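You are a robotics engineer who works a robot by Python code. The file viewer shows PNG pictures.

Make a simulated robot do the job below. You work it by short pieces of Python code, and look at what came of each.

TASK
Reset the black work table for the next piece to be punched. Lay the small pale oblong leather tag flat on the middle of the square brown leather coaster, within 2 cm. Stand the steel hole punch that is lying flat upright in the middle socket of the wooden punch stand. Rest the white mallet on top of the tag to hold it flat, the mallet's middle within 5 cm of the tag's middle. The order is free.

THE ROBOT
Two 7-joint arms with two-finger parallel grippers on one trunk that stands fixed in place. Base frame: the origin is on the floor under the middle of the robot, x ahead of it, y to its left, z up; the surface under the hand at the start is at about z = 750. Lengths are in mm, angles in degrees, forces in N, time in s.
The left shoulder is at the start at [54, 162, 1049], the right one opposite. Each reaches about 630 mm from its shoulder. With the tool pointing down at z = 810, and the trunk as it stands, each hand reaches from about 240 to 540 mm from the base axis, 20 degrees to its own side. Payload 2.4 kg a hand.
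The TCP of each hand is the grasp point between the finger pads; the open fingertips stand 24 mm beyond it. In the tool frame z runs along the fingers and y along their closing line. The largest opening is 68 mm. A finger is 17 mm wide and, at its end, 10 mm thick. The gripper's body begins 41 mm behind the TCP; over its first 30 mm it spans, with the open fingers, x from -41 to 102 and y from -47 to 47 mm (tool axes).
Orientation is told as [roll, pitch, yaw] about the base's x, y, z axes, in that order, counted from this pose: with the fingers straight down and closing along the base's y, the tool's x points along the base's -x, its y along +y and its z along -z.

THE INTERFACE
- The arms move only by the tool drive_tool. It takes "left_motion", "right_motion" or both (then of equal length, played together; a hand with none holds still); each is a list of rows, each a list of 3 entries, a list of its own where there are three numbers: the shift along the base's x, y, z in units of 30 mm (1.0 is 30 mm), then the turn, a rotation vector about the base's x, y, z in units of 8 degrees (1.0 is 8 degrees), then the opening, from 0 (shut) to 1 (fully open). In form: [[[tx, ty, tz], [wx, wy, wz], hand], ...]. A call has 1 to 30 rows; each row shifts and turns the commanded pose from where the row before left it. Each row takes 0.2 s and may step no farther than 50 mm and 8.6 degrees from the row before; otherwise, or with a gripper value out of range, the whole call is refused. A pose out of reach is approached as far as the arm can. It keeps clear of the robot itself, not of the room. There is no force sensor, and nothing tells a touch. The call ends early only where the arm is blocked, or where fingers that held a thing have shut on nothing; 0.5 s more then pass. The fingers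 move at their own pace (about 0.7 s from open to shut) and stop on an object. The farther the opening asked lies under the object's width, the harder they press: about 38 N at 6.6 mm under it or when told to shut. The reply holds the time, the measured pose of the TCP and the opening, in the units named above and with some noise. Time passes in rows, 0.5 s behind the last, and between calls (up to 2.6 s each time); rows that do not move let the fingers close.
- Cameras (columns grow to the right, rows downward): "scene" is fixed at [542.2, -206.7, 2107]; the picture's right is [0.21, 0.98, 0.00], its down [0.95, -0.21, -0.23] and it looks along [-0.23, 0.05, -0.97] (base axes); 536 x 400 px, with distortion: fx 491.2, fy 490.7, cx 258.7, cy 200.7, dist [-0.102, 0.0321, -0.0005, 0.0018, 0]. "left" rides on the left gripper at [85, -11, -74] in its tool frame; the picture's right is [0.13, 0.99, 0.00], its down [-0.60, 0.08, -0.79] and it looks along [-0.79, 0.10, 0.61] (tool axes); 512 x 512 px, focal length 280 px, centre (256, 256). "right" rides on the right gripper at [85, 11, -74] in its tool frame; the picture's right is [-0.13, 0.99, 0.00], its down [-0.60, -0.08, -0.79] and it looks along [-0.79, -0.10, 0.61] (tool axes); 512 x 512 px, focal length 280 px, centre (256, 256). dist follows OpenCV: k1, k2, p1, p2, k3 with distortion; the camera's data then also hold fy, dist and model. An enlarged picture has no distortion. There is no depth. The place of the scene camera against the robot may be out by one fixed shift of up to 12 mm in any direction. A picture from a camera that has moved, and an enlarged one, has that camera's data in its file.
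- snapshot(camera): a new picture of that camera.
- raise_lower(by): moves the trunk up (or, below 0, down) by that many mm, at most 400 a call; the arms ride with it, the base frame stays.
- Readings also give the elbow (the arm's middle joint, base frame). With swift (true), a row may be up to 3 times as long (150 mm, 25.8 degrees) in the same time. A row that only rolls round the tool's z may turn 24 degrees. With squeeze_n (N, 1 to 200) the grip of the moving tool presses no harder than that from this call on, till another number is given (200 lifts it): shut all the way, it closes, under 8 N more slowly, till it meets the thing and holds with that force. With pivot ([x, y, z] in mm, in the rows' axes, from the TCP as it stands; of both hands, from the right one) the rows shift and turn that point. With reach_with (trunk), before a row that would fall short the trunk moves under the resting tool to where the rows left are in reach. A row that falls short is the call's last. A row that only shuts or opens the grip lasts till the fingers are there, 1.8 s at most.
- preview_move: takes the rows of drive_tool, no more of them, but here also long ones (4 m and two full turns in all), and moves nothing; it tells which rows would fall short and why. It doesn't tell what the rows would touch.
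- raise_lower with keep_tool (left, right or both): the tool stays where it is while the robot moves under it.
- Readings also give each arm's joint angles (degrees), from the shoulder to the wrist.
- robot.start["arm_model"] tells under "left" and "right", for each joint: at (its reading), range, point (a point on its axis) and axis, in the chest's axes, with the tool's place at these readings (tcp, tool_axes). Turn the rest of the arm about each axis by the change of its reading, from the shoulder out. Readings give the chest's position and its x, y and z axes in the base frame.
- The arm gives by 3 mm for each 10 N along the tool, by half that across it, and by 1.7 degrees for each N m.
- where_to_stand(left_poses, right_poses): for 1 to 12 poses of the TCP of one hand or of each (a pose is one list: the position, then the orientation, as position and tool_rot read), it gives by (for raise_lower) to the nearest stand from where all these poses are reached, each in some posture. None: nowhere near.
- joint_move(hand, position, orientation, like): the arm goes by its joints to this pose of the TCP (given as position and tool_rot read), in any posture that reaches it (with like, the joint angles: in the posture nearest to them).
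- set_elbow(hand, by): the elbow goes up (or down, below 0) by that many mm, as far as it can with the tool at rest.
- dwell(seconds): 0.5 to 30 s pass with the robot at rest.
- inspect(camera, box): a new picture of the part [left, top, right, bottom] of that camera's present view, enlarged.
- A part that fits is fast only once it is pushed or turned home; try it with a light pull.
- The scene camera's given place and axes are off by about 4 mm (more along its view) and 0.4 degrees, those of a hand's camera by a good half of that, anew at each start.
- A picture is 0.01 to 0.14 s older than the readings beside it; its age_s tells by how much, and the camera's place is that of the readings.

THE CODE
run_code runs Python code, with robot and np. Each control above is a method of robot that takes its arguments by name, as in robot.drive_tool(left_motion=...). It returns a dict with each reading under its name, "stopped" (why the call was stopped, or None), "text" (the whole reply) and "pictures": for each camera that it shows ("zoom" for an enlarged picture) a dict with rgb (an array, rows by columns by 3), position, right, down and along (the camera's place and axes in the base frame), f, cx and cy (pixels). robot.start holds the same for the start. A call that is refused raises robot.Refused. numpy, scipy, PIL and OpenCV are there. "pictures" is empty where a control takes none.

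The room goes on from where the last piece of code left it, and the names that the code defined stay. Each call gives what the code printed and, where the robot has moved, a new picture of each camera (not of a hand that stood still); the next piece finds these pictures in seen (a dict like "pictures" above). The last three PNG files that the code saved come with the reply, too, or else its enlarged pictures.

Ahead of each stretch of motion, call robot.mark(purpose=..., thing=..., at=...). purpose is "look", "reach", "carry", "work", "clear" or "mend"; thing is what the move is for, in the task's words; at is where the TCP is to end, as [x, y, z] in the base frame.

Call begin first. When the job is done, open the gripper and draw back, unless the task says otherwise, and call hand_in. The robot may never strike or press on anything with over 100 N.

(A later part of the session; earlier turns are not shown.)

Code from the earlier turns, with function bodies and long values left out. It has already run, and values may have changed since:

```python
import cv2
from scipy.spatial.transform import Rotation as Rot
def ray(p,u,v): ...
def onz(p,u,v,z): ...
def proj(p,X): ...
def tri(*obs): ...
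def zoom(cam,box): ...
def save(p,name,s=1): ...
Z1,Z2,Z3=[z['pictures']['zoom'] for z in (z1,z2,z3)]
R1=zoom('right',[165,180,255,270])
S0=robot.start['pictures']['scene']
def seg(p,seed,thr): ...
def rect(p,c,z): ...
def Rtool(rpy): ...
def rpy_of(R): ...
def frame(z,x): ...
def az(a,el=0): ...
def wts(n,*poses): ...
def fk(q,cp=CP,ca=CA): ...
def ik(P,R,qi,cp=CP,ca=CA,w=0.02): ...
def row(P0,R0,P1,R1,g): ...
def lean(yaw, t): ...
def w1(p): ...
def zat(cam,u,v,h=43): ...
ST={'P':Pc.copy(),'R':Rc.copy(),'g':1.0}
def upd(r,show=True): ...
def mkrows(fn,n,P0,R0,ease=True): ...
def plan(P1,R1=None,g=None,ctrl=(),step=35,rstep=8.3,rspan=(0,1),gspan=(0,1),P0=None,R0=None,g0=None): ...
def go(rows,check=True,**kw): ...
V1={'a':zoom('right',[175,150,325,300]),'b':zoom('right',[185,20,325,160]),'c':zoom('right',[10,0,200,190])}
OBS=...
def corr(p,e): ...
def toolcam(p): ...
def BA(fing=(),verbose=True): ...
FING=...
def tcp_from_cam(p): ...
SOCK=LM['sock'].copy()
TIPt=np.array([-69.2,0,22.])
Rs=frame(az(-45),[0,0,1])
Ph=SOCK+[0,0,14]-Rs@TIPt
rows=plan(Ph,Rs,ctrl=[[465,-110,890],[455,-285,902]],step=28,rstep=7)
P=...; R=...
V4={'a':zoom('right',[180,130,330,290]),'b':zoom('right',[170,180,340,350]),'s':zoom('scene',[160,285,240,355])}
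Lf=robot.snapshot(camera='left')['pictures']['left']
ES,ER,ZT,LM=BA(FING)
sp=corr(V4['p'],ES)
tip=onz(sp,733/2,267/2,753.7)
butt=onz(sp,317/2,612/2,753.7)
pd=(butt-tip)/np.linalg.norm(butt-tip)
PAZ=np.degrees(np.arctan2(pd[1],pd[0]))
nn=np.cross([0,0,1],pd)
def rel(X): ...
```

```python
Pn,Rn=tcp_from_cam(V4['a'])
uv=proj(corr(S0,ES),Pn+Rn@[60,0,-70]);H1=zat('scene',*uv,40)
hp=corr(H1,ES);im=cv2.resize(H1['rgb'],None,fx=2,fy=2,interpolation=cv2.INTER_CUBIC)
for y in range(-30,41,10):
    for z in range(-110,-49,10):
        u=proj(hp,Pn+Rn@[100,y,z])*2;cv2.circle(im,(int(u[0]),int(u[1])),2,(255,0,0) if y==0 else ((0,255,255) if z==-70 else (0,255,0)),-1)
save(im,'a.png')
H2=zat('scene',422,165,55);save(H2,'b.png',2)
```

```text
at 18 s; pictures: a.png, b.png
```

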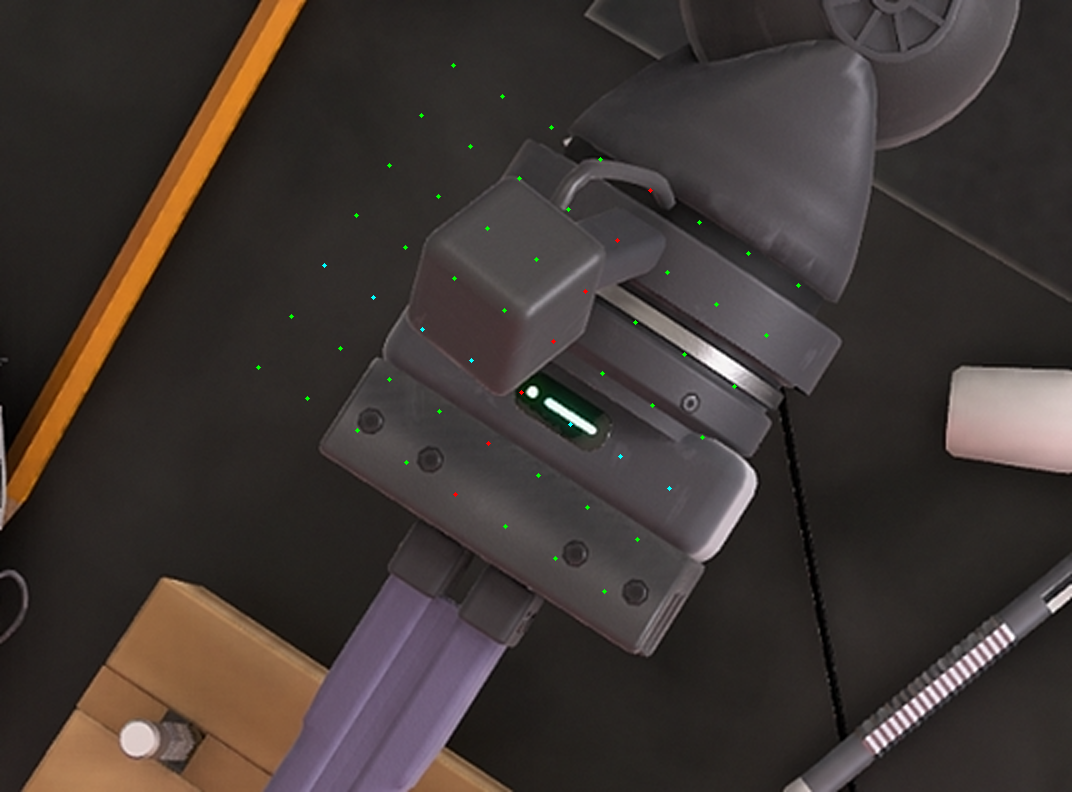

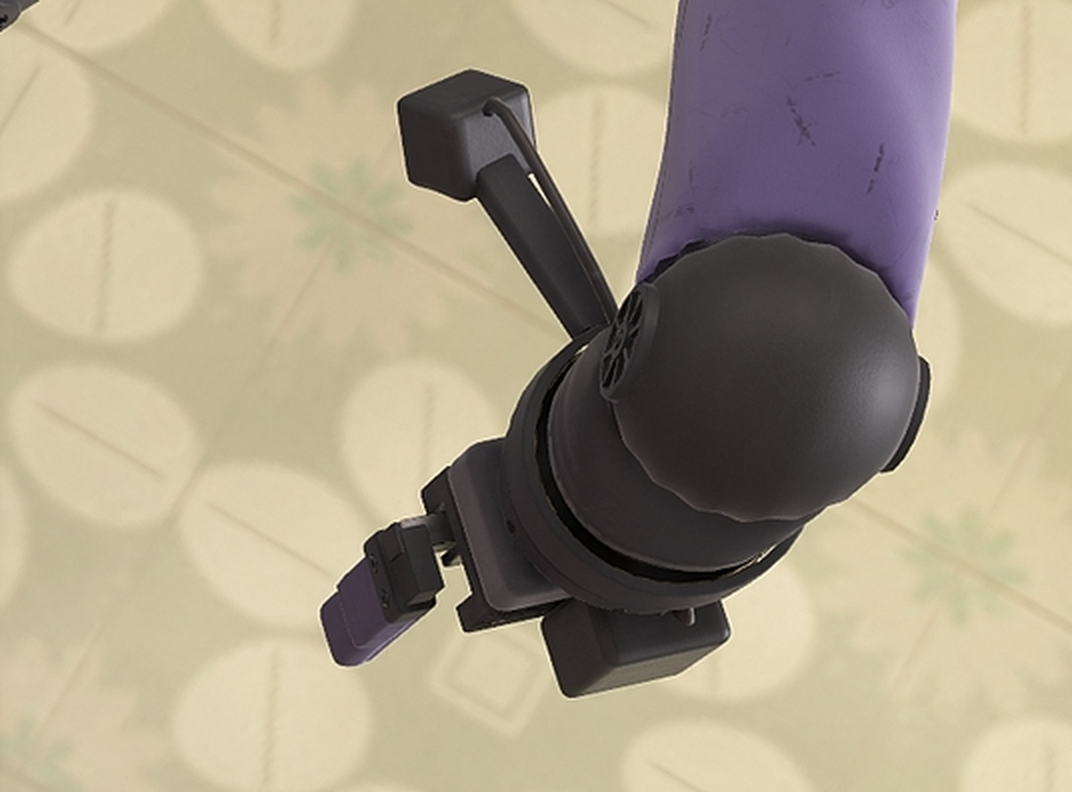

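```python
def boxpts(lo,hi,s=4):
    g=np.meshgrid(*[np.linspace(a,b,max(2,int((b-a)/s)+1)) for a,b in zip(lo,hi)]);return np.column_stack([a.ravel() for a in g])
def handpts(g):
    w=g*34.5
    return np.vstack([boxpts([-8.5,w,-41],[8.5,w+13,24]),boxpts([-8.5,-w-13,-41],[8.5,-w,24]),boxpts([-22,-47,-82],[22,47,-41]),boxpts([-45,-20,-90],[0,20,-41]),boxpts([-42,-42,-200],[42,42,-85],6),boxpts([76,-1,-98],[111,25,-64]),boxpts([30,-5,-100],[85,20,-78])])
sa=az(45.3);sb=az(135.3)
def clear(rows,mid=False):
    P,R=ST['P'].copy(),ST['R'].copy();out=[]
    for w in rows:
        P=P+30*np.array(w[0]);R=Rot.from_rotvec(8*np.array(w[1]),degrees=True).as_matrix()@R
        X=handpts(w[2])@R.T+P;ds=[]
        for T in [LM['topA'],LM['topB']]+([(LM['topA']+LM['topB'])/2] if mid else []):
            ds.append(np.min(np.hypot(np.maximum(np.linalg.norm(X[:,:2]-T[:2],axis=1)-4,0),np.maximum(X[:,2]-T[2],0))))
        D=X-LM['sock'];ds.append(np.min(np.linalg.norm(np.maximum(np.column_stack([abs(D@sa)-61,abs(D@sb)-26,D[:,2]]),0),axis=1)))
        ds.append(X[:,2].min()-750);out.append(ds)
    return np.min(out,axis=0)
G=butt-33*pd;Pg=np.array([G[0],G[1],773.5]);Rp=lean(PAZ+180-15,0);pre=Pg+[0,0,28]
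rows=plan(pre,Rp,0.38,ctrl=[[495,-285,905],pre+[-3,3,75]],rspan=(0,0.85),gspan=(0.1,0.7),step=28,rstep=8)
c=clear(rows);print(len(rows),c)
assert c.min()>10
robot.mark(purpose='mend',thing='steel hole punch',at=Pg.tolist())
r=go(rows)
V5={'a':zoom('right',[170,80,350,260])};ST5=dict(ST);save(V5['a'],'a.png',2);print(pre,tcp_from_cam(V5['a'])[0])
```

```text
18 [32.3 14.8 45.1 27.5]
stopped None {'time_s': 22.6, 'right_position': [520.1, -241.2, 800.2], 'right_tool_rot': [0.1, 0.2, 101.9], 'right_width': 26.1, 'right_joint angles': [108.1, 31.4, -86.9, 44.4, 88.5, -96.4, -88.9], 'right_elbow': [295.3, -265.0, 945.0], 'chest position': [64.0, 0.8, 930.8]}
[ 518.9 -240.2  801.5] [ 520.7 -241.1  801.7]
at 23 s; pictures: scene, right, a.png
```

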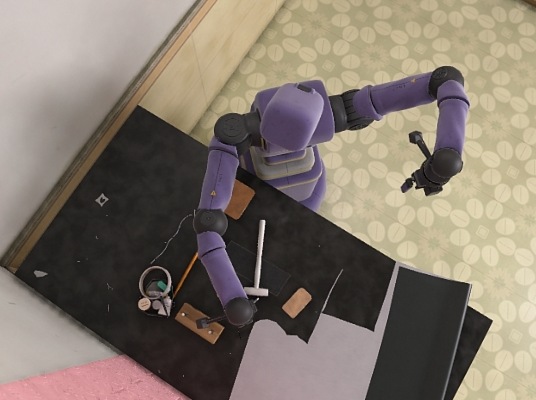

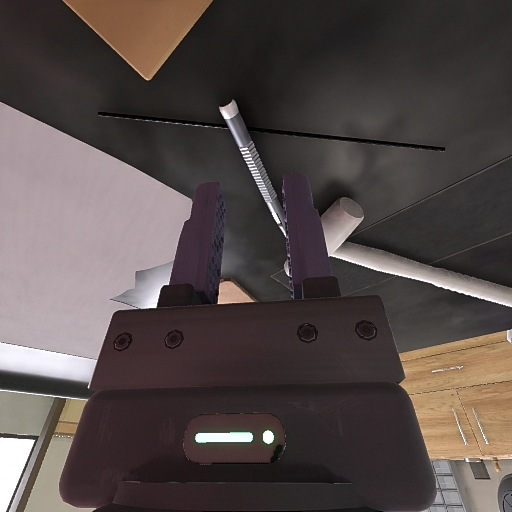

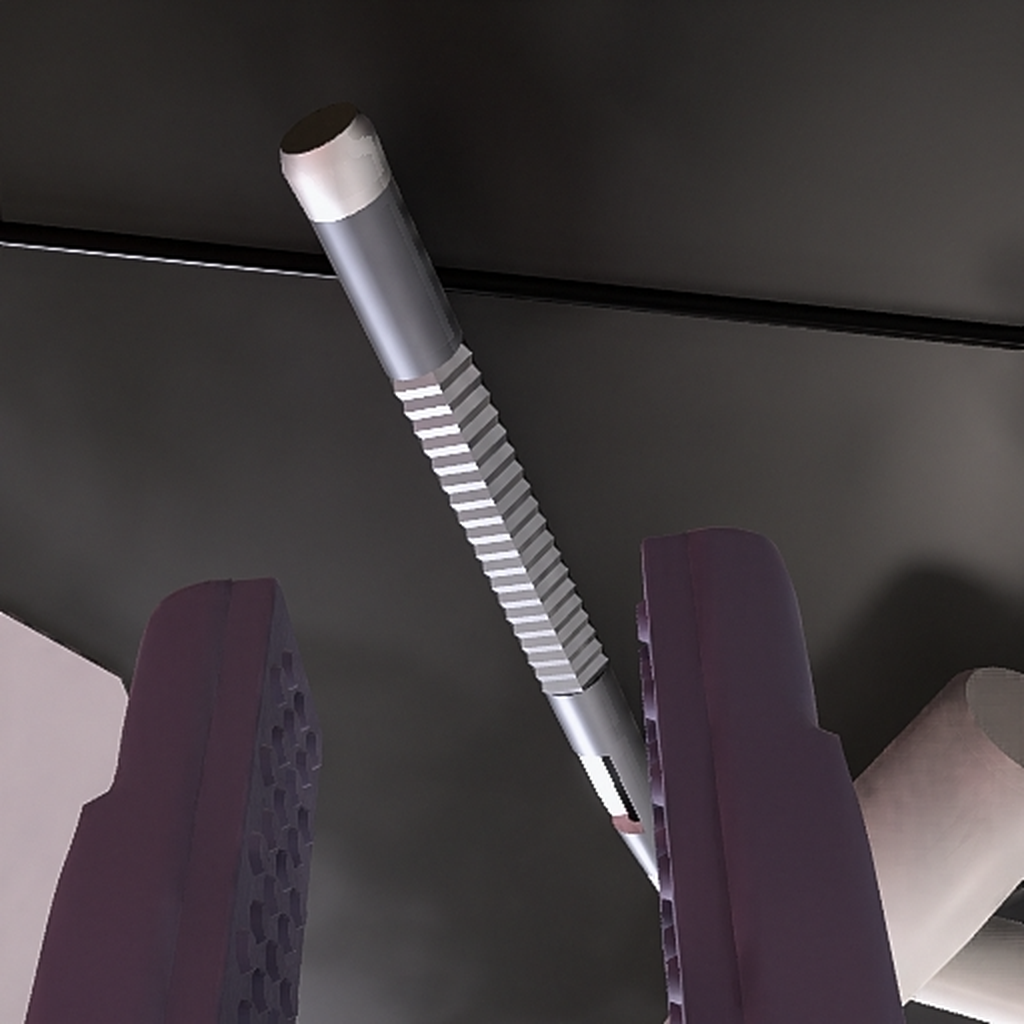

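```python
p=corr(V5['a'],ER);Pn,Rn=tcp_from_cam(V5['a'])
b2=onz(p,319/2,128/2,754.2);m2=onz(p,580/2,672/2,754.2);d2=(b2-m2)/np.linalg.norm(b2-m2)
G=b2-32*d2;dG=G-Pn;print(b2,np.degrees(np.arctan2(d2[1],d2[0])),'shift',dG,Rn.T@dG)
assert np.linalg.norm(dG[:2])<6
tgt=ST['P']+[dG[0],dG[1],-29]
rows=plan(tgt,ctrl=[tgt+[0,0,9]],step=10);print(clear(rows))
robot.mark(purpose='mend',thing='steel hole punch',at=[float(G[0]),float(G[1]),774.])
r=go(rows+[[[0,0,0],[0,0,0],0.38],[[0,0,0],[0,0,0],0.0]],squeeze_n=20)
V6={'a':zoom('right',[180,110,330,270])};ST6=dict(ST);save(V6['a'],'a.png',2);print(tcp_from_cam(V6['a'])[0])
```

```text
[ 534.3 -268.5  754.2] -62.56801128702216 shift [ -1.1   1.1 -47.5] [-1.4  0.9 47.5]
[31.2  6.8 30.6 -2.9]
stopped None {'time_s': 25.6, 'right_position': [517.8, -238.9, 774.0], 'right_tool_rot': [0.1, 0.2, 101.7], 'right_width': 6.1, 'right_joint angles': [104.2, 32.6, -86.5, 47.0, 87.6, -93.1, -87.3], 'right_elbow': [291.9, -267.3, 932.1], 'chest position': [62.9, 0.9, 930.4]}
[ 517.1 -238.5  774.9]
at 26 s; pictures: scene, right, a.png
```

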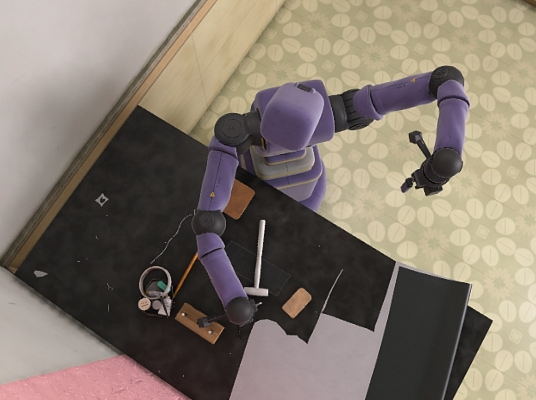

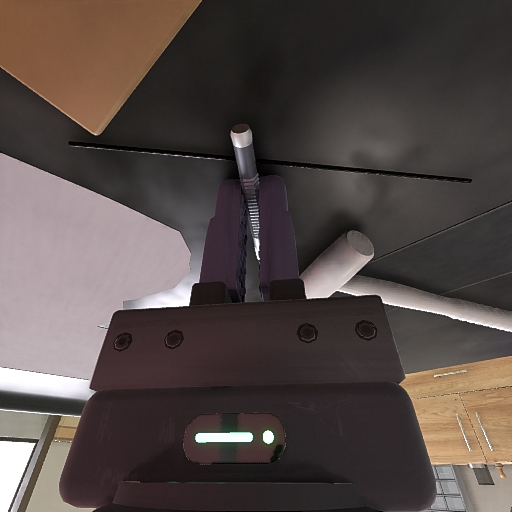

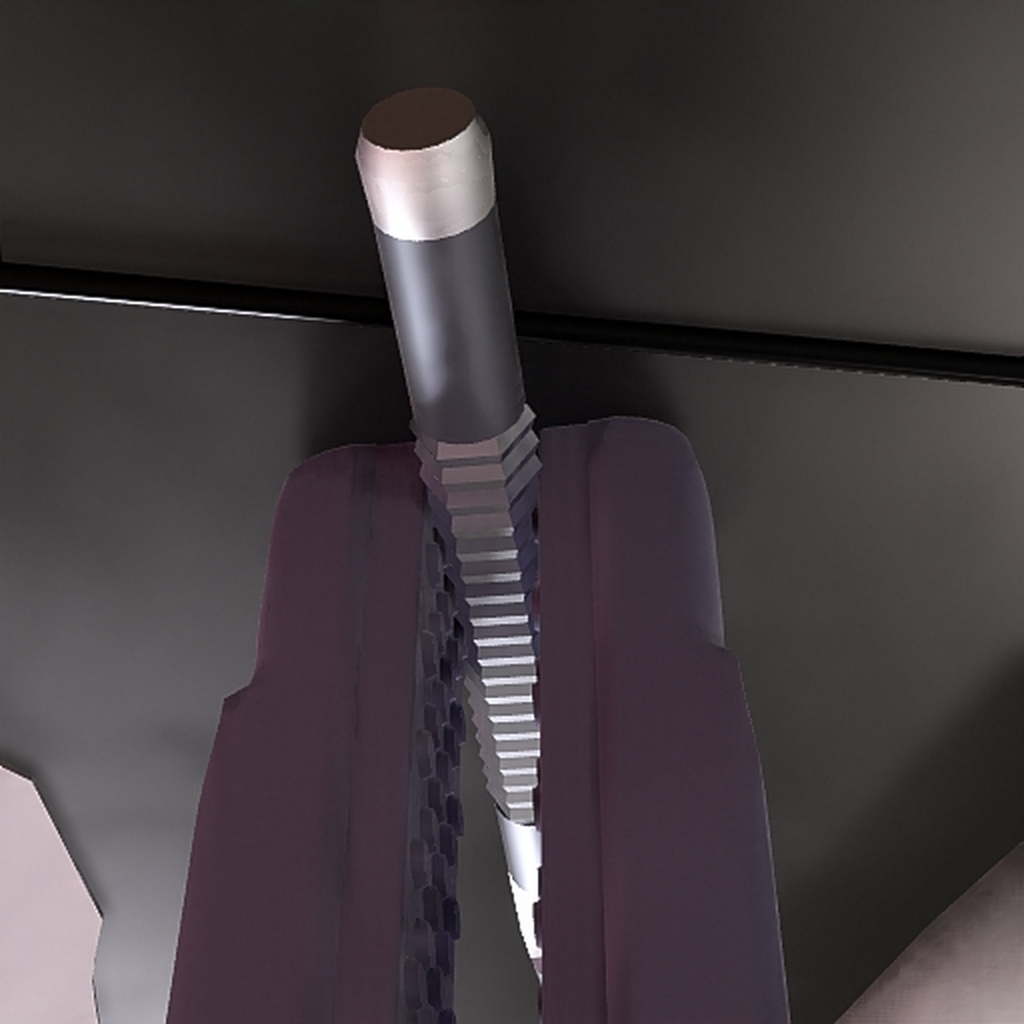

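```python
t=corr(toolcam(V6['a']),ER)
for z in (19,20,21,22): print(z,np.round(onz(t,418/2,119/2,z),2).tolist(),np.round(onz(t,470/2,412/2,z),2).tolist())
BUTt=onz(t,418/2,119/2,20.6);TIPt=np.array([BUTt[0]-92,0,20.6])
SOCK=(LM['sock']+np.r_[((LM['topA']+LM['topB'])/2)[:2],LM['sock'][2]])/2
def clear_p(rows):
    P,R=ST['P'].copy(),ST['R'].copy();out=[]
    for w in rows:
        P=P+30*np.array(w[0]);R=Rot.from_rotvec(8*np.array(w[1]),degrees=True).as_matrix()@R
        X=np.linspace(BUTt,TIPt,30)@R.T+P;ds=[]
        for T in [LM['topA'],LM['topB']]: ds.append(np.min(np.hypot(np.maximum(np.linalg.norm(X[:,:2]-T[:2],axis=1)-4,0),np.maximum(X[:,2]-T[2],0))))
        D=X-LM['sock'];ds.append(np.min(np.linalg.norm(np.maximum(np.column_stack([abs(D@sa)-61,abs(D@sb)-26,D[:,2]]),0),axis=1)));out.append(ds)
    return np.min(out,axis=0)
Ph=SOCK+[0,0,12]-Rs@TIPt
rows=plan(Ph,Rs,ctrl=[ST['P']+[0,2,70],[495,-240,900],[480,-310,895]],rspan=(0.12,0.95),step=22,rstep=7)
print(SOCK,Ph,len(rows),clear(rows),clear_p(rows),robot.preview_move(right_motion=rows)['text'])
```

```text
19 [32.41, 0.04, 19.0] [13.52, 0.04, 19.0]
20 [31.9, -0.09, 20.0] [12.8, -0.09, 20.0]
21 [31.38, -0.22, 21.0] [12.08, -0.22, 21.0]
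22 [30.86, -0.34, 22.0] [11.36, -0.34, 22.0]
[ 523.8 -353.2  804.8] [ 509.2 -338.6  877.2] 21 [26.8  8.6 35.4  1.9] [35.8 35.7 12. ] every row is in reach
at 26 s; pictures: scene
```

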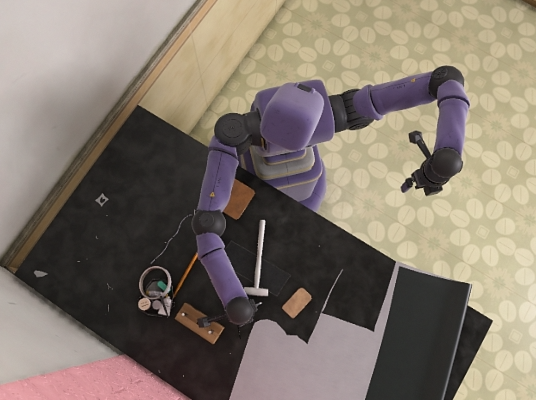

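```python
robot.mark(purpose='carry',thing='steel hole punch',at=[float(Ph[0]),float(Ph[1]),824.])
r=go(rows)
V7={'a':zoom('right',[180,110,330,270]),'b':zoom('right',[215,225,301,311]),'s':zat('scene',199,324,30),'c':zoom('right',[295,205,381,291]),'d':zoom('right',[140,220,226,306])};ST7=dict(ST)
save(np.hstack([V7['a']['rgb'],V7['b']['rgb']]),'a.png',1.5);save(V7['s'],'b.png',2);save(np.hstack([V7['d']['rgb'],V7['c']['rgb']]),'c.png',1.5)
print(tcp_from_cam(V7['a'])[0],np.round(ST['R'],3).tolist())
```

```text
stopped None {'time_s': 30.7, 'right_position': [508.7, -338.7, 875.7], 'right_tool_rot': [-34.3, 89.8, 100.9], 'right_width': 6.1, 'right_joint angles': [120.9, 56.9, -124.2, 106.1, 4.0, -90.5, -68.5], 'right_elbow': [221.8, -351.5, 957.6], 'chest position': [62.6, 0.4, 931.2]}
[ 510.5 -338.   876. ] [[0.001, -0.705, 0.71], [-0.003, -0.71, -0.705], [1.0, -0.002, -0.003]]
at 31 s; pictures: scene, right, a.png, b.png, c.png
```

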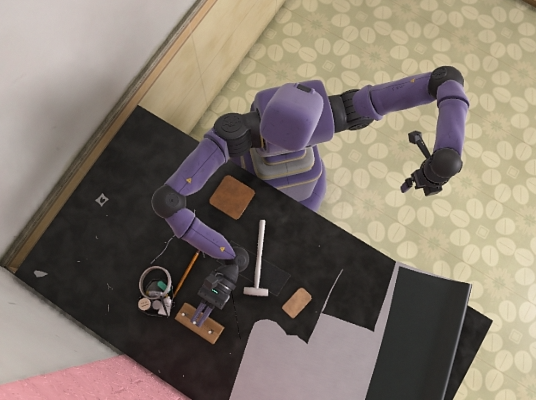

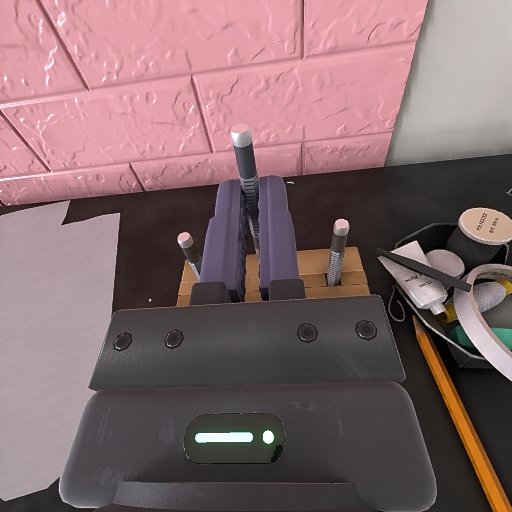

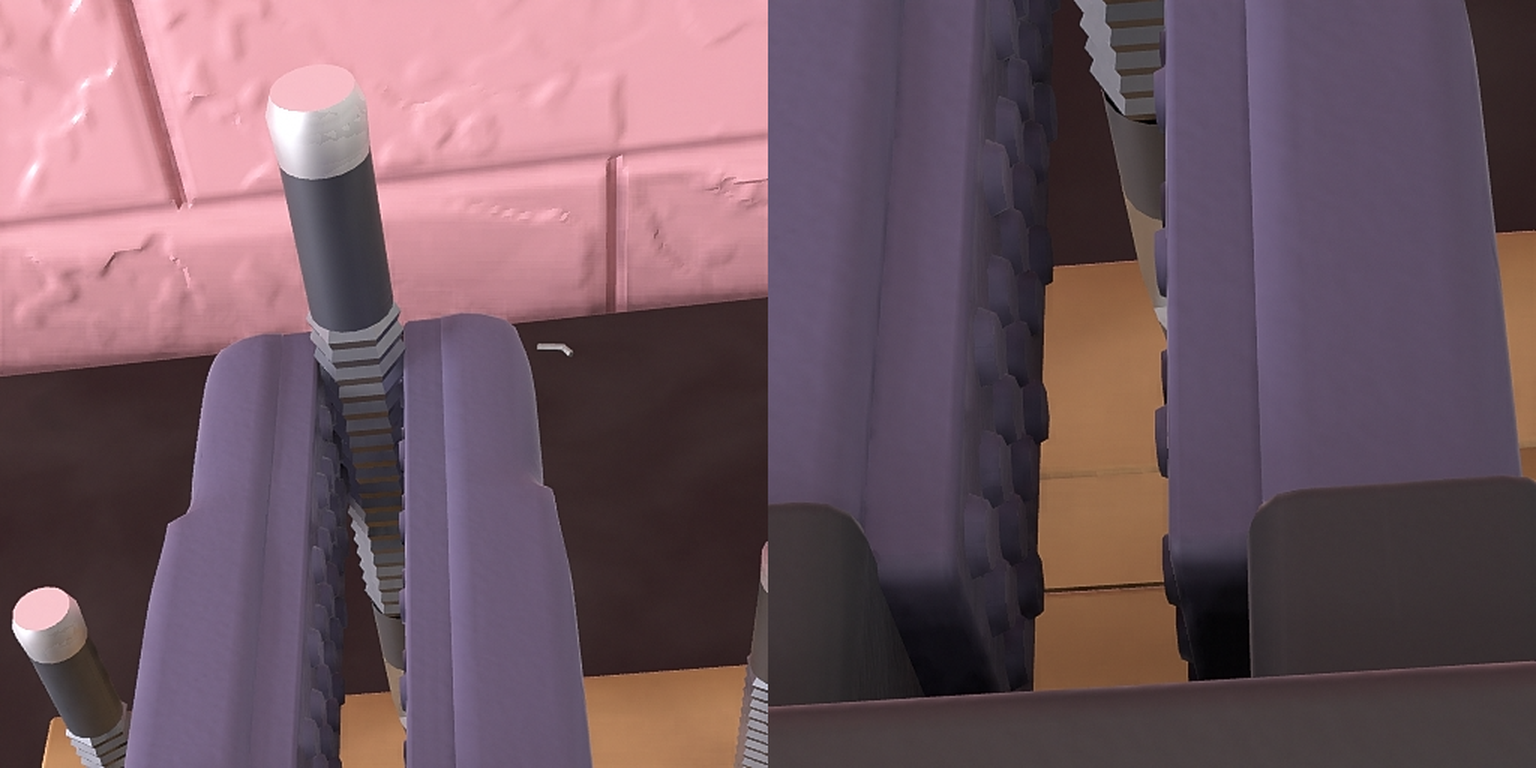

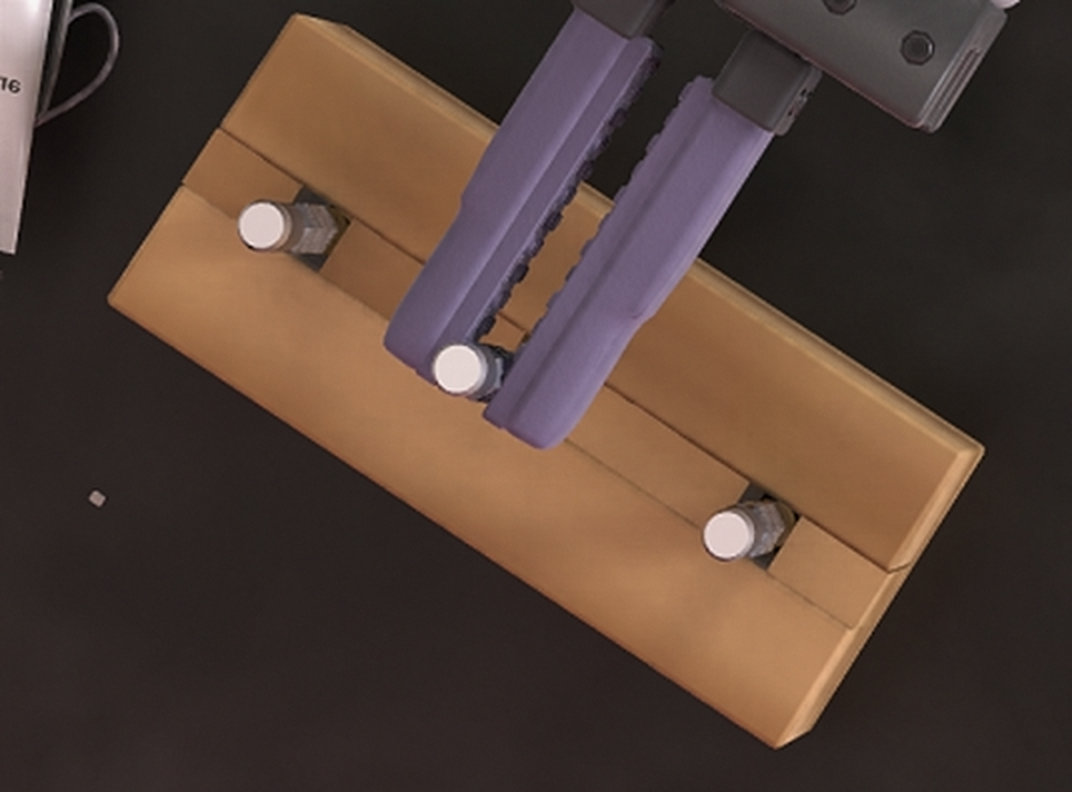

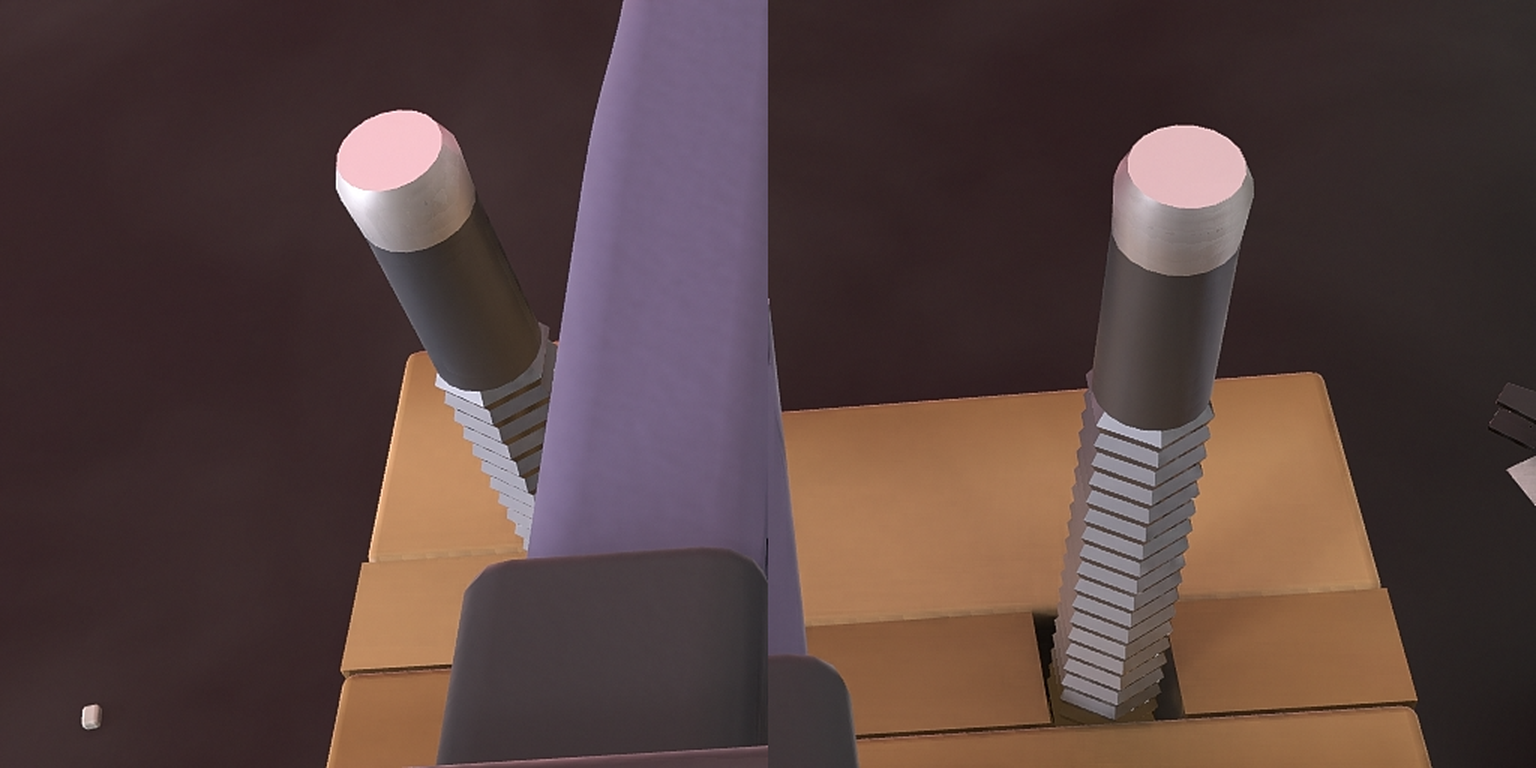

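```python
sp=corr(V7['s'],ES);f2=lambda a:np.round(a,2).tolist()
bs=onz(sp,458/2,369/2,908)
cs=np.mean([onz(sp,u/2,v/2,805) for u,v in ((220,129),(182,183),(888,572),(852,628))],axis=0)
print('scene: butt',f2(bs),'socket',f2(cs),'diff tool',f2(Rs.T@(cs-bs)))
t=corr(toolcam(V7['c']),ER);t2=corr(toolcam(V7['d']),ER)
def onx(p,u,v,x):
    o,d=ray(p,u,v);return o+d*(x-o[0])/d[0]
Ls=np.linalg.norm(onz(sp,201/2,156/2,805)-onz(sp,870/2,600/2,805));print('len',Ls)
for x in (-69,-71,-73):
    A=[onx(t,(u-768)/1.5,v/1.5,x) for u,v in ((1387,588),(1417,701))];B=[onx(t2,u/1.5,v/1.5,x) for u,v in ((361,563),(341,673))]
    print(x,'centre',f2(np.mean(A+B,axis=0)),'len',np.linalg.norm(np.mean(A,0)-np.mean(B,0)),'w',np.linalg.norm(A[0]-A[1]))
tb=corr(toolcam(V7['b']),ER)
print('tip ring px',proj(tb,TIPt+[5.5,-2.4,0])*1.5+[768,0],'tip',proj(tb,TIPt+[0,-2,0])*1.5+[768,0])
print('knurl end dist',np.linalg.norm(onz(corr(V4['p'],ES),569/2,402/2,754)-butt))
print('knurl end px',proj(tb,BUTt+[-56,0,-3.3])*1.5+[768,0])
```

```text
scene: butt [522.08, -351.4, 908.0] socket [523.76, -353.33, 805.0] diff tool [-103.0, 0.18, 2.55]
len 119.04390329465075
-69 centre [-69.0, 1.02, 19.47] len 117.69422927852513 w 9.17376635311862
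-71 centre [-71.0, 0.87, 20.73] len 119.26458740135494 w 9.296169113201843
-73 centre [-73.0, 0.73, 21.98] len 120.83494552418475 w 9.418571873285083
tip ring px [1183.2  396.9] tip [1198.   442.4]
knurl end dist 55.861930116704066
knurl end px [1162.6  132.5]
at 31 s; pictures: none, as the robot has not moved
```

```python
tb=corr(toolcam(V7['b']),ER);t6=corr(toolcam(V6['a']),ER)
spp=corr(V4['p'],ES)
print('dists',[round(float(-(onz(spp,u/2,v/2,756)-butt)@pd),1) for u,v in ((341,594),(406,538),(569,402),(620,376),(676,328),(711,287))])
for z0 in (18,19,20.6):
    B=onz(t6,418/2,119/2,z0)
    print(z0,f2(B),'ring',f2(onx(t6,420/2,240/2,B[0]-5.5)),'ks',f2(onx(t6,462/2,443/2,B[0]-20.3)),'ke',f2(onx(tb,(1150-768)/1.5,124/1.5,B[0]-55.5)))
# same features on the punch as it first lay on the table (known level)
p1b=corr(toolcam(V1['b']),ER);p1a=corr(toolcam(V1['a']),ER)
B=onz(p1b,394/2,555/2,61.2);print('ref',f2(B),f2(onx(p1b,395/2,663/2,B[0]-5.5)),f2(onx(p1b,430/2,868/2,B[0]-20.3)),f2(onx(p1a,535/2,311/2,B[0]-55.5)),f2(onx(p1a,576/2,558/2,B[0]-92)))
V7['e']=zoom('right',[235,228,281,274]);te=corr(toolcam(V7['e']),ER)
im=cv2.resize(np.clip(V7['e']['rgb']*1.5,0,255).astype(np.uint8),None,fx=2,fy=2,interpolation=cv2.INTER_CUBIC)
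for dd,rr in ((55.5,3.4),(64,3.4),(70,3.4),(77,3),(87,2.4)):
    for a in np.linspace(0,np.pi,12):
        u=proj(te,BUTt+[-dd,rr*np.cos(a),-rr*np.sin(a)])*2;cv2.circle(im,(int(u[0]),int(u[1])),2,(0,255,0),-1)
save(im,'a.png')
```

```text
dists [5.2, 19.7, 55.9, 65.5, 78.1, 87.2]
18 [32.93, 0.16, 18.0] ring [27.43, -0.59, 15.56] ks [12.63, -0.56, 17.18] ke [-22.57, -0.67, 16.4]
19 [32.41, 0.04, 19.0] ring [26.91, -0.71, 16.43] ks [12.11, -0.66, 17.88] ke [-23.09, -0.73, 16.85]
20.6 [31.59, -0.17, 20.6] ring [26.09, -0.9, 17.83] ks [11.29, -0.81, 18.99] ke [-23.91, -0.83, 17.58]
ref [25.87, -3.36, 61.2] [20.37, -4.18, 58.97] [5.57, -4.38, 60.41] [-29.63, -4.18, 57.64] [-66.13, -4.83, 61.46]
at 31 s; pictures: a.png
```

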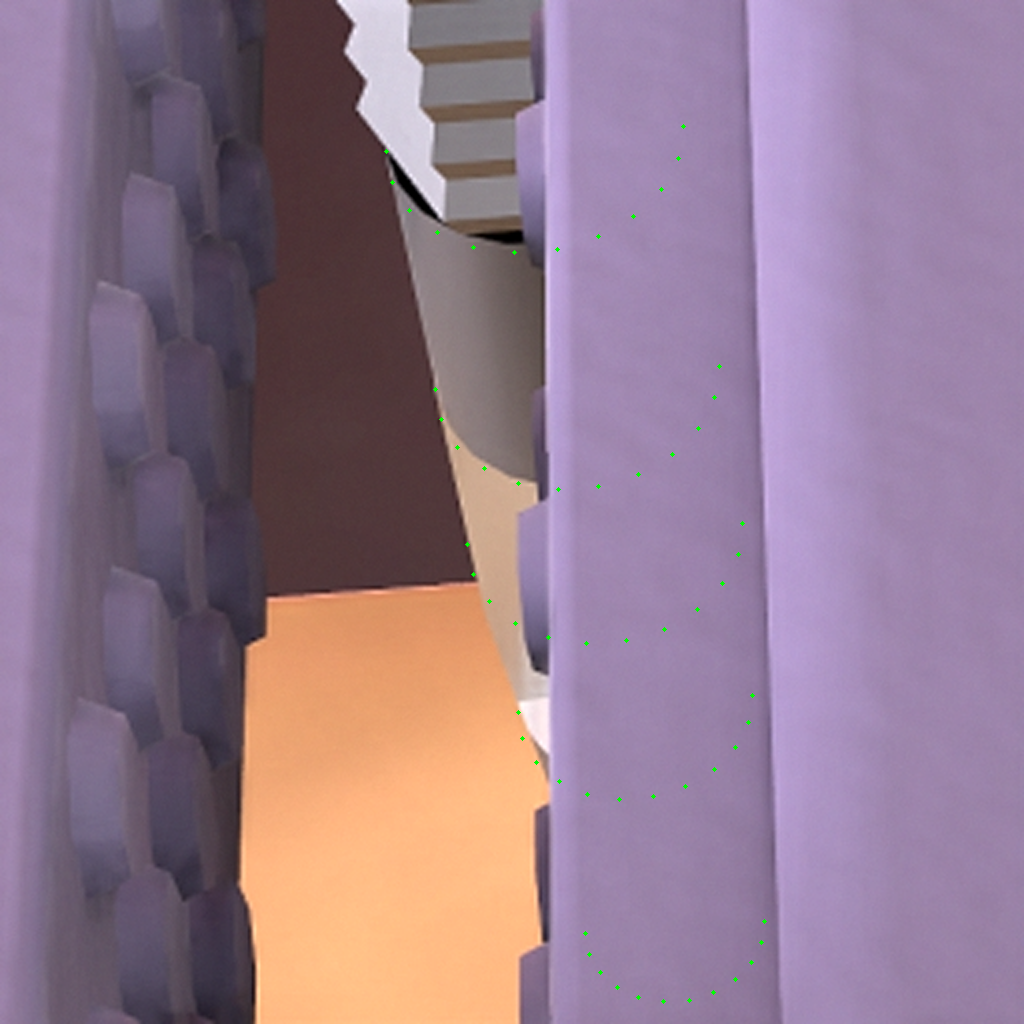

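```python
Rt=frame(az(-45,-1.7),[0,0,1])
dl=Rs@np.array([0,0.5,1.0])
tgt=ST['P']+dl+[0,0,-21]
robot.mark(purpose='carry',thing='steel hole punch',at=[float(tgt[0]),float(tgt[1]),824.])
r=go(plan(tgt,Rt,ctrl=[ST['P']+dl+[0,0,-6]],rspan=(0,0.5),step=6))
V8={'a':zoom('right',[180,110,330,270]),'b':zoom('right',[215,215,301,301]),'s':zat('scene',199,324,30)}
save(np.hstack([V8['a']['rgb'],V8['b']['rgb']]),'a.png',1.5);save(V8['s'],'b.png',2)
```

```text
stopped None {'time_s': 32.2, 'right_position': [510.2, -340.8, 854.2], 'right_tool_rot': [-1.4, 88.6, 133.8], 'right_width': 6.1, 'right_joint angles': [115.4, 56.8, -121.6, 104.3, 2.6, -90.0, -67.3], 'right_elbow': [226.9, -349.9, 946.3], 'chest position': [62.0, -0.3, 931.6]}
at 32 s; pictures: scene, right, a.png, b.png
```

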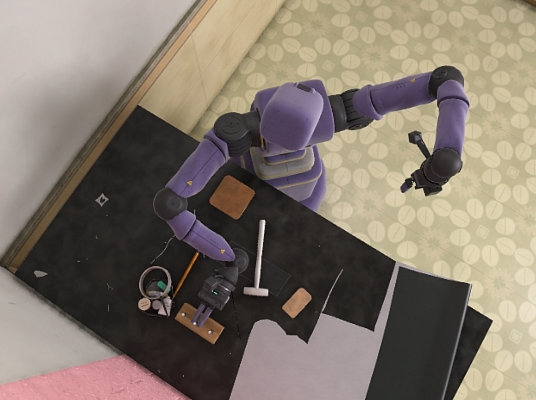

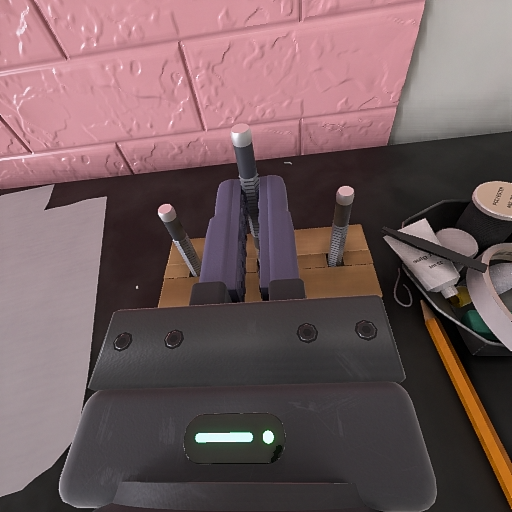

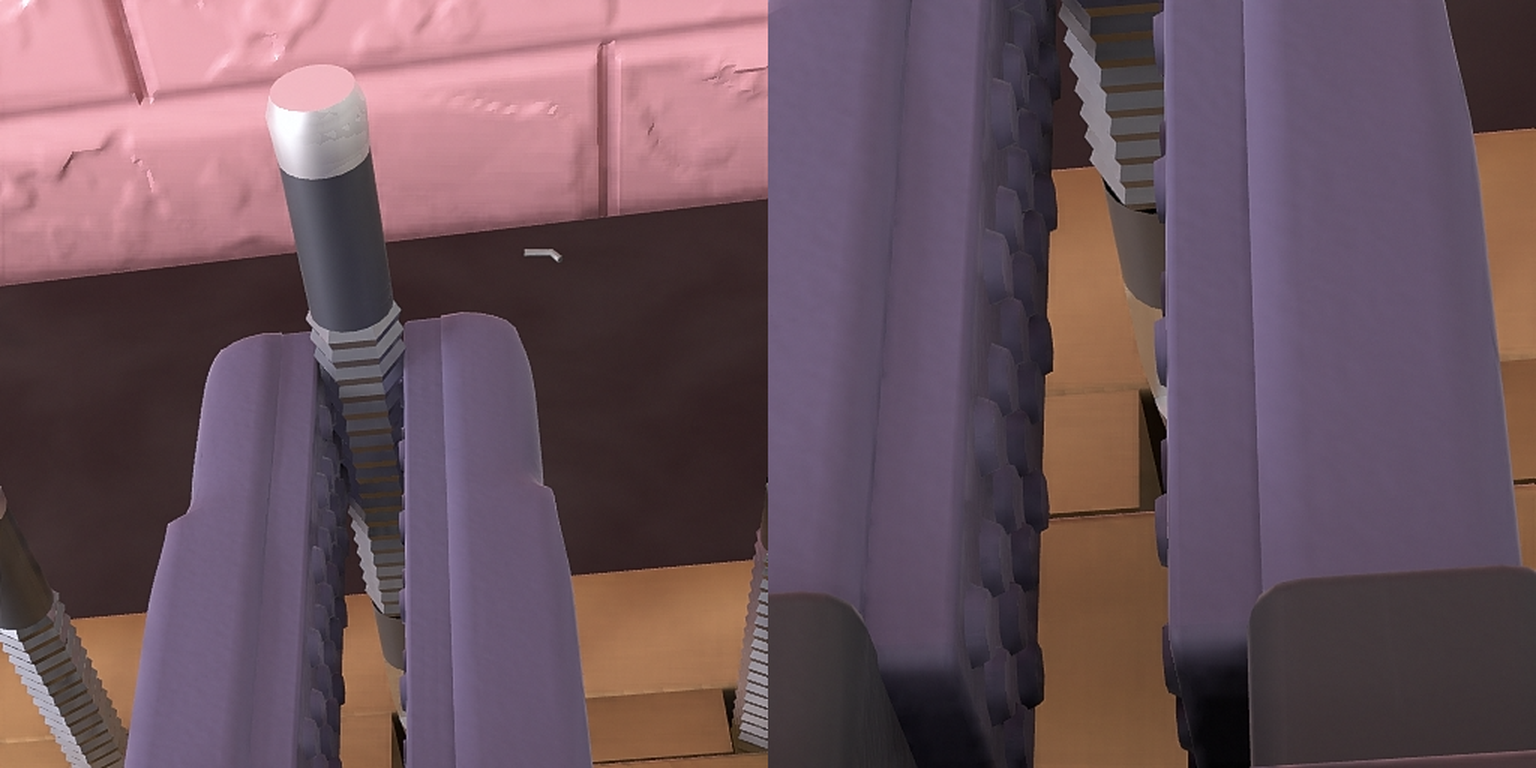

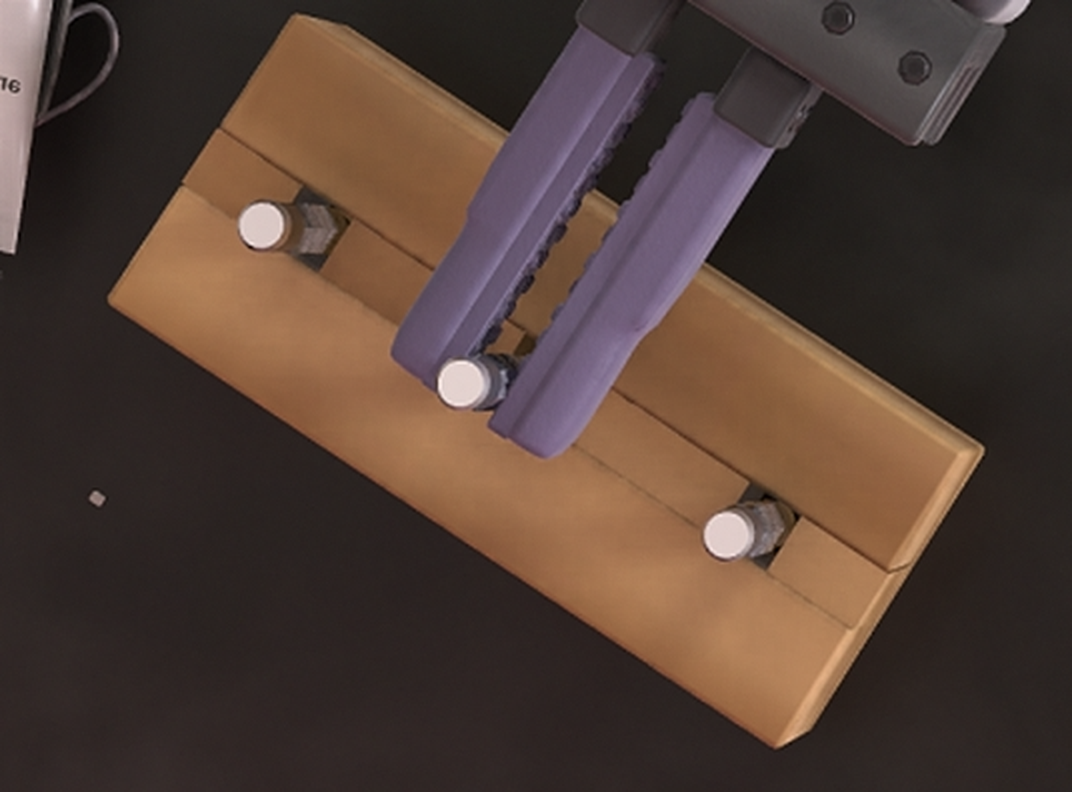

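```python
bs=onz(corr(V8['s'],ES),461/2,383/2,887);e=cs-bs;e[2]=0;print(f2(e))
tgt=ST['P']+np.clip(e,-1,1)*0.8+[0,0,-31.5]
r=go(plan(tgt,step=8))
V9={'a':zoom('right',[180,110,330,270]),'b':zoom('right',[100,80,400,380]),'s':zat('scene',199,324,30)}
save(np.hstack([V9['a']['rgb'],V9['b']['rgb']]),'a.png',1.5);save(V9['s'],'b.png',2)
```

```text
[0.11, 0.59, 0.0]
stopped None {'time_s': 33.6, 'right_position': [509.7, -338.0, 827.0], 'right_tool_rot': [-4.4, 89.3, 130.5], 'right_width': 6.1, 'right_joint angles': [110.0, 54.6, -122.3, 101.4, -0.4, -90.9, -62.6], 'right_elbow': [234.9, -343.0, 934.0], 'chest position': [60.5, 1.4, 932.4]}
at 34 s; pictures: scene, right, a.png, b.png
```

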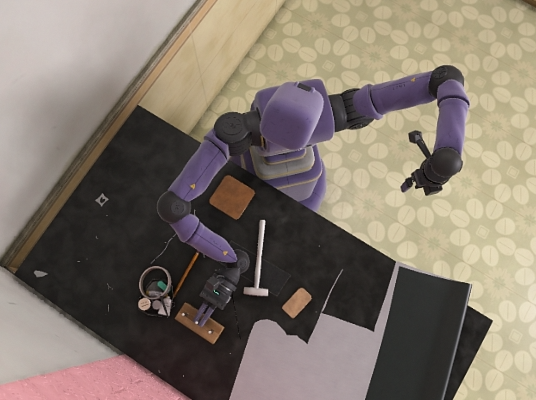

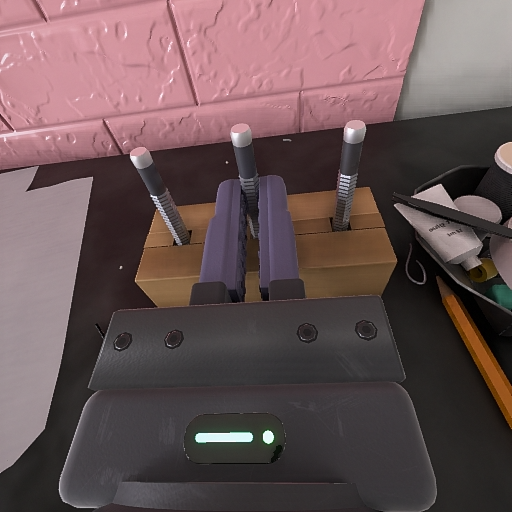

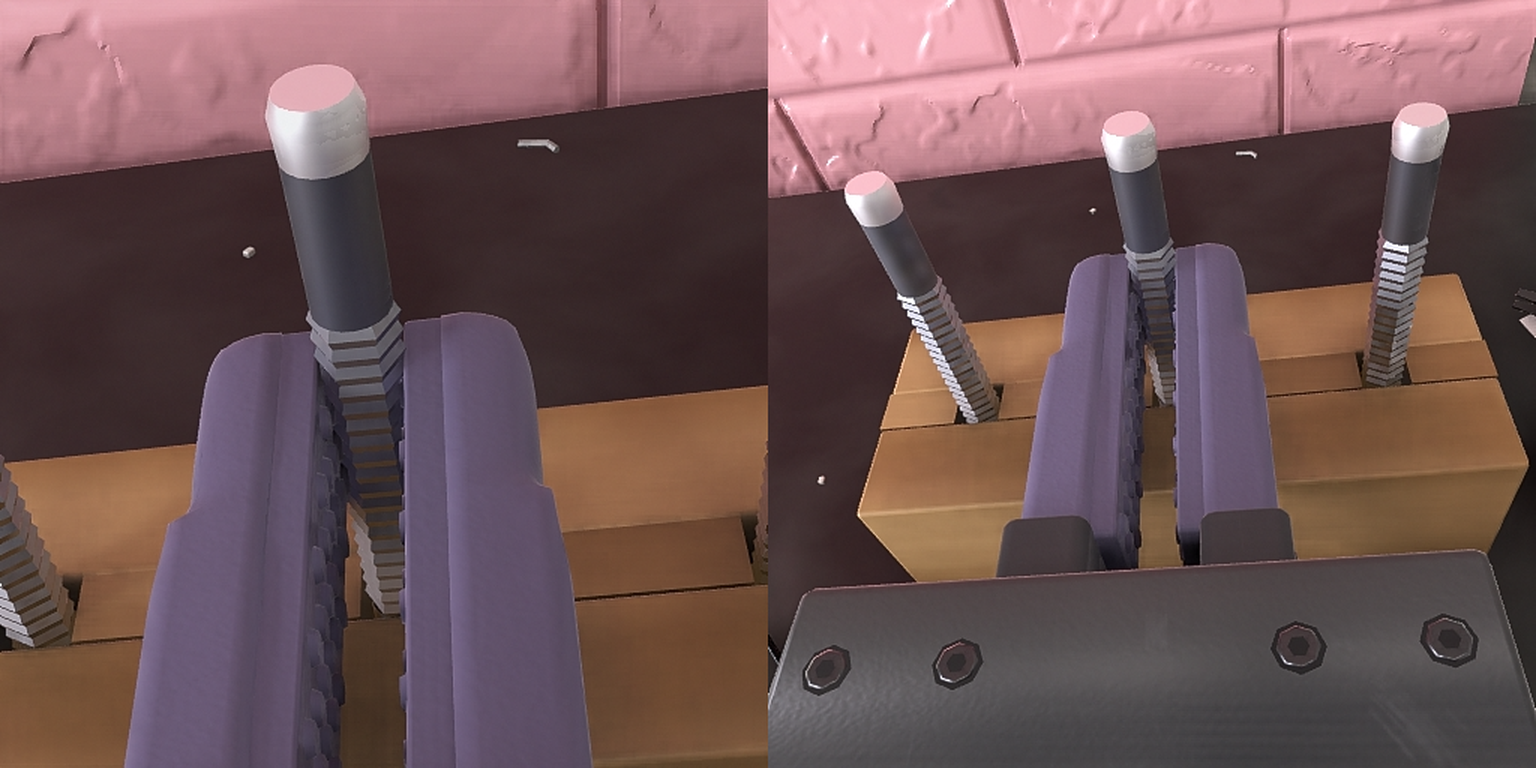

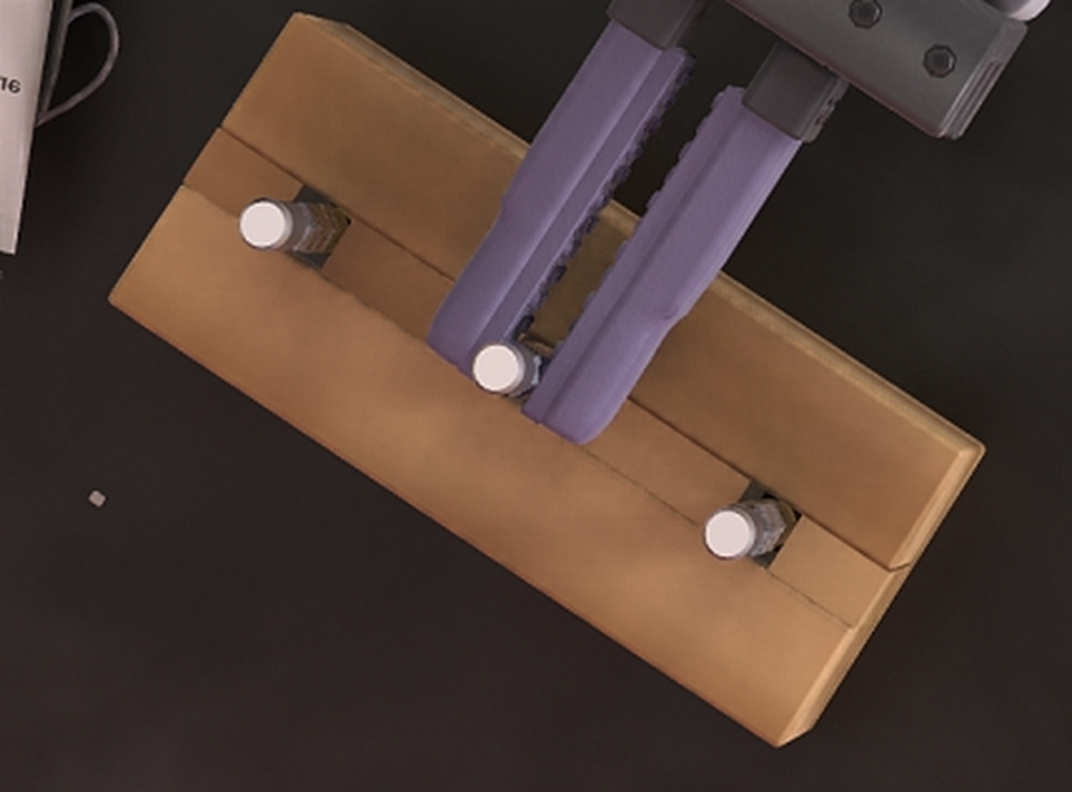

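```python
V9['c']=zoom('right',[228,210,278,260]);V9['d']=zoom('right',[316,198,366,248]);V9['e']=zoom('right',[158,212,208,262])
save(np.clip(np.hstack([V9[k]['rgb'] for k in 'ecd'])*1.4,0,255).astype(np.uint8),'a.png',1)
t=corr(toolcam(V9['b']),ER)
for x in (27,29,31,33):
    A=onx(t,(1423-768)/1.5,113/1.5,x);B=onx(t,(865-768)/1.5,183/1.5,x);print(x,f2((A+B)/2),np.linalg.norm(A-B),f2(onx(t,(1127-768)/1.5,123/1.5,x)))
print(np.linalg.norm(LM['topA']-LM['topB']))
for x in (-20,-22,-24):
    A=np.mean([onx(t,(u-768)/1.5,v/1.5,x) for u,v in ((1484,340),(1499,377))],0);B=np.mean([onx(t,(u-768)/1.5,v/1.5,x) for u,v in ((891,396),(879,430))],0);print(x,f2((A+B)/2),np.linalg.norm(A-B))
print(tcp_from_cam(V9['a'])[0])
```

```text
27 [27.0, -0.1, 22.25] 80.92572767372157 [27.0, -1.33, 29.91]
29 [29.0, 0.35, 18.64] 77.9226259527086 [29.0, -0.84, 26.02]
31 [31.0, 0.8, 15.04] 74.91952423169562 [31.0, -0.35, 22.14]
33 [33.0, 1.24, 11.44] 71.91642251068265 [33.0, 0.15, 18.25]
79.5514882352004
-20 [-20.0, 0.38, 19.21] 117.0846323120871
-22 [-22.0, 0.15, 21.08] 119.40555817378592
-24 [-24.0, -0.08, 22.94] 121.72648403548473
[ 508.8 -339.9  826.7]
at 34 s; pictures: a.png
```

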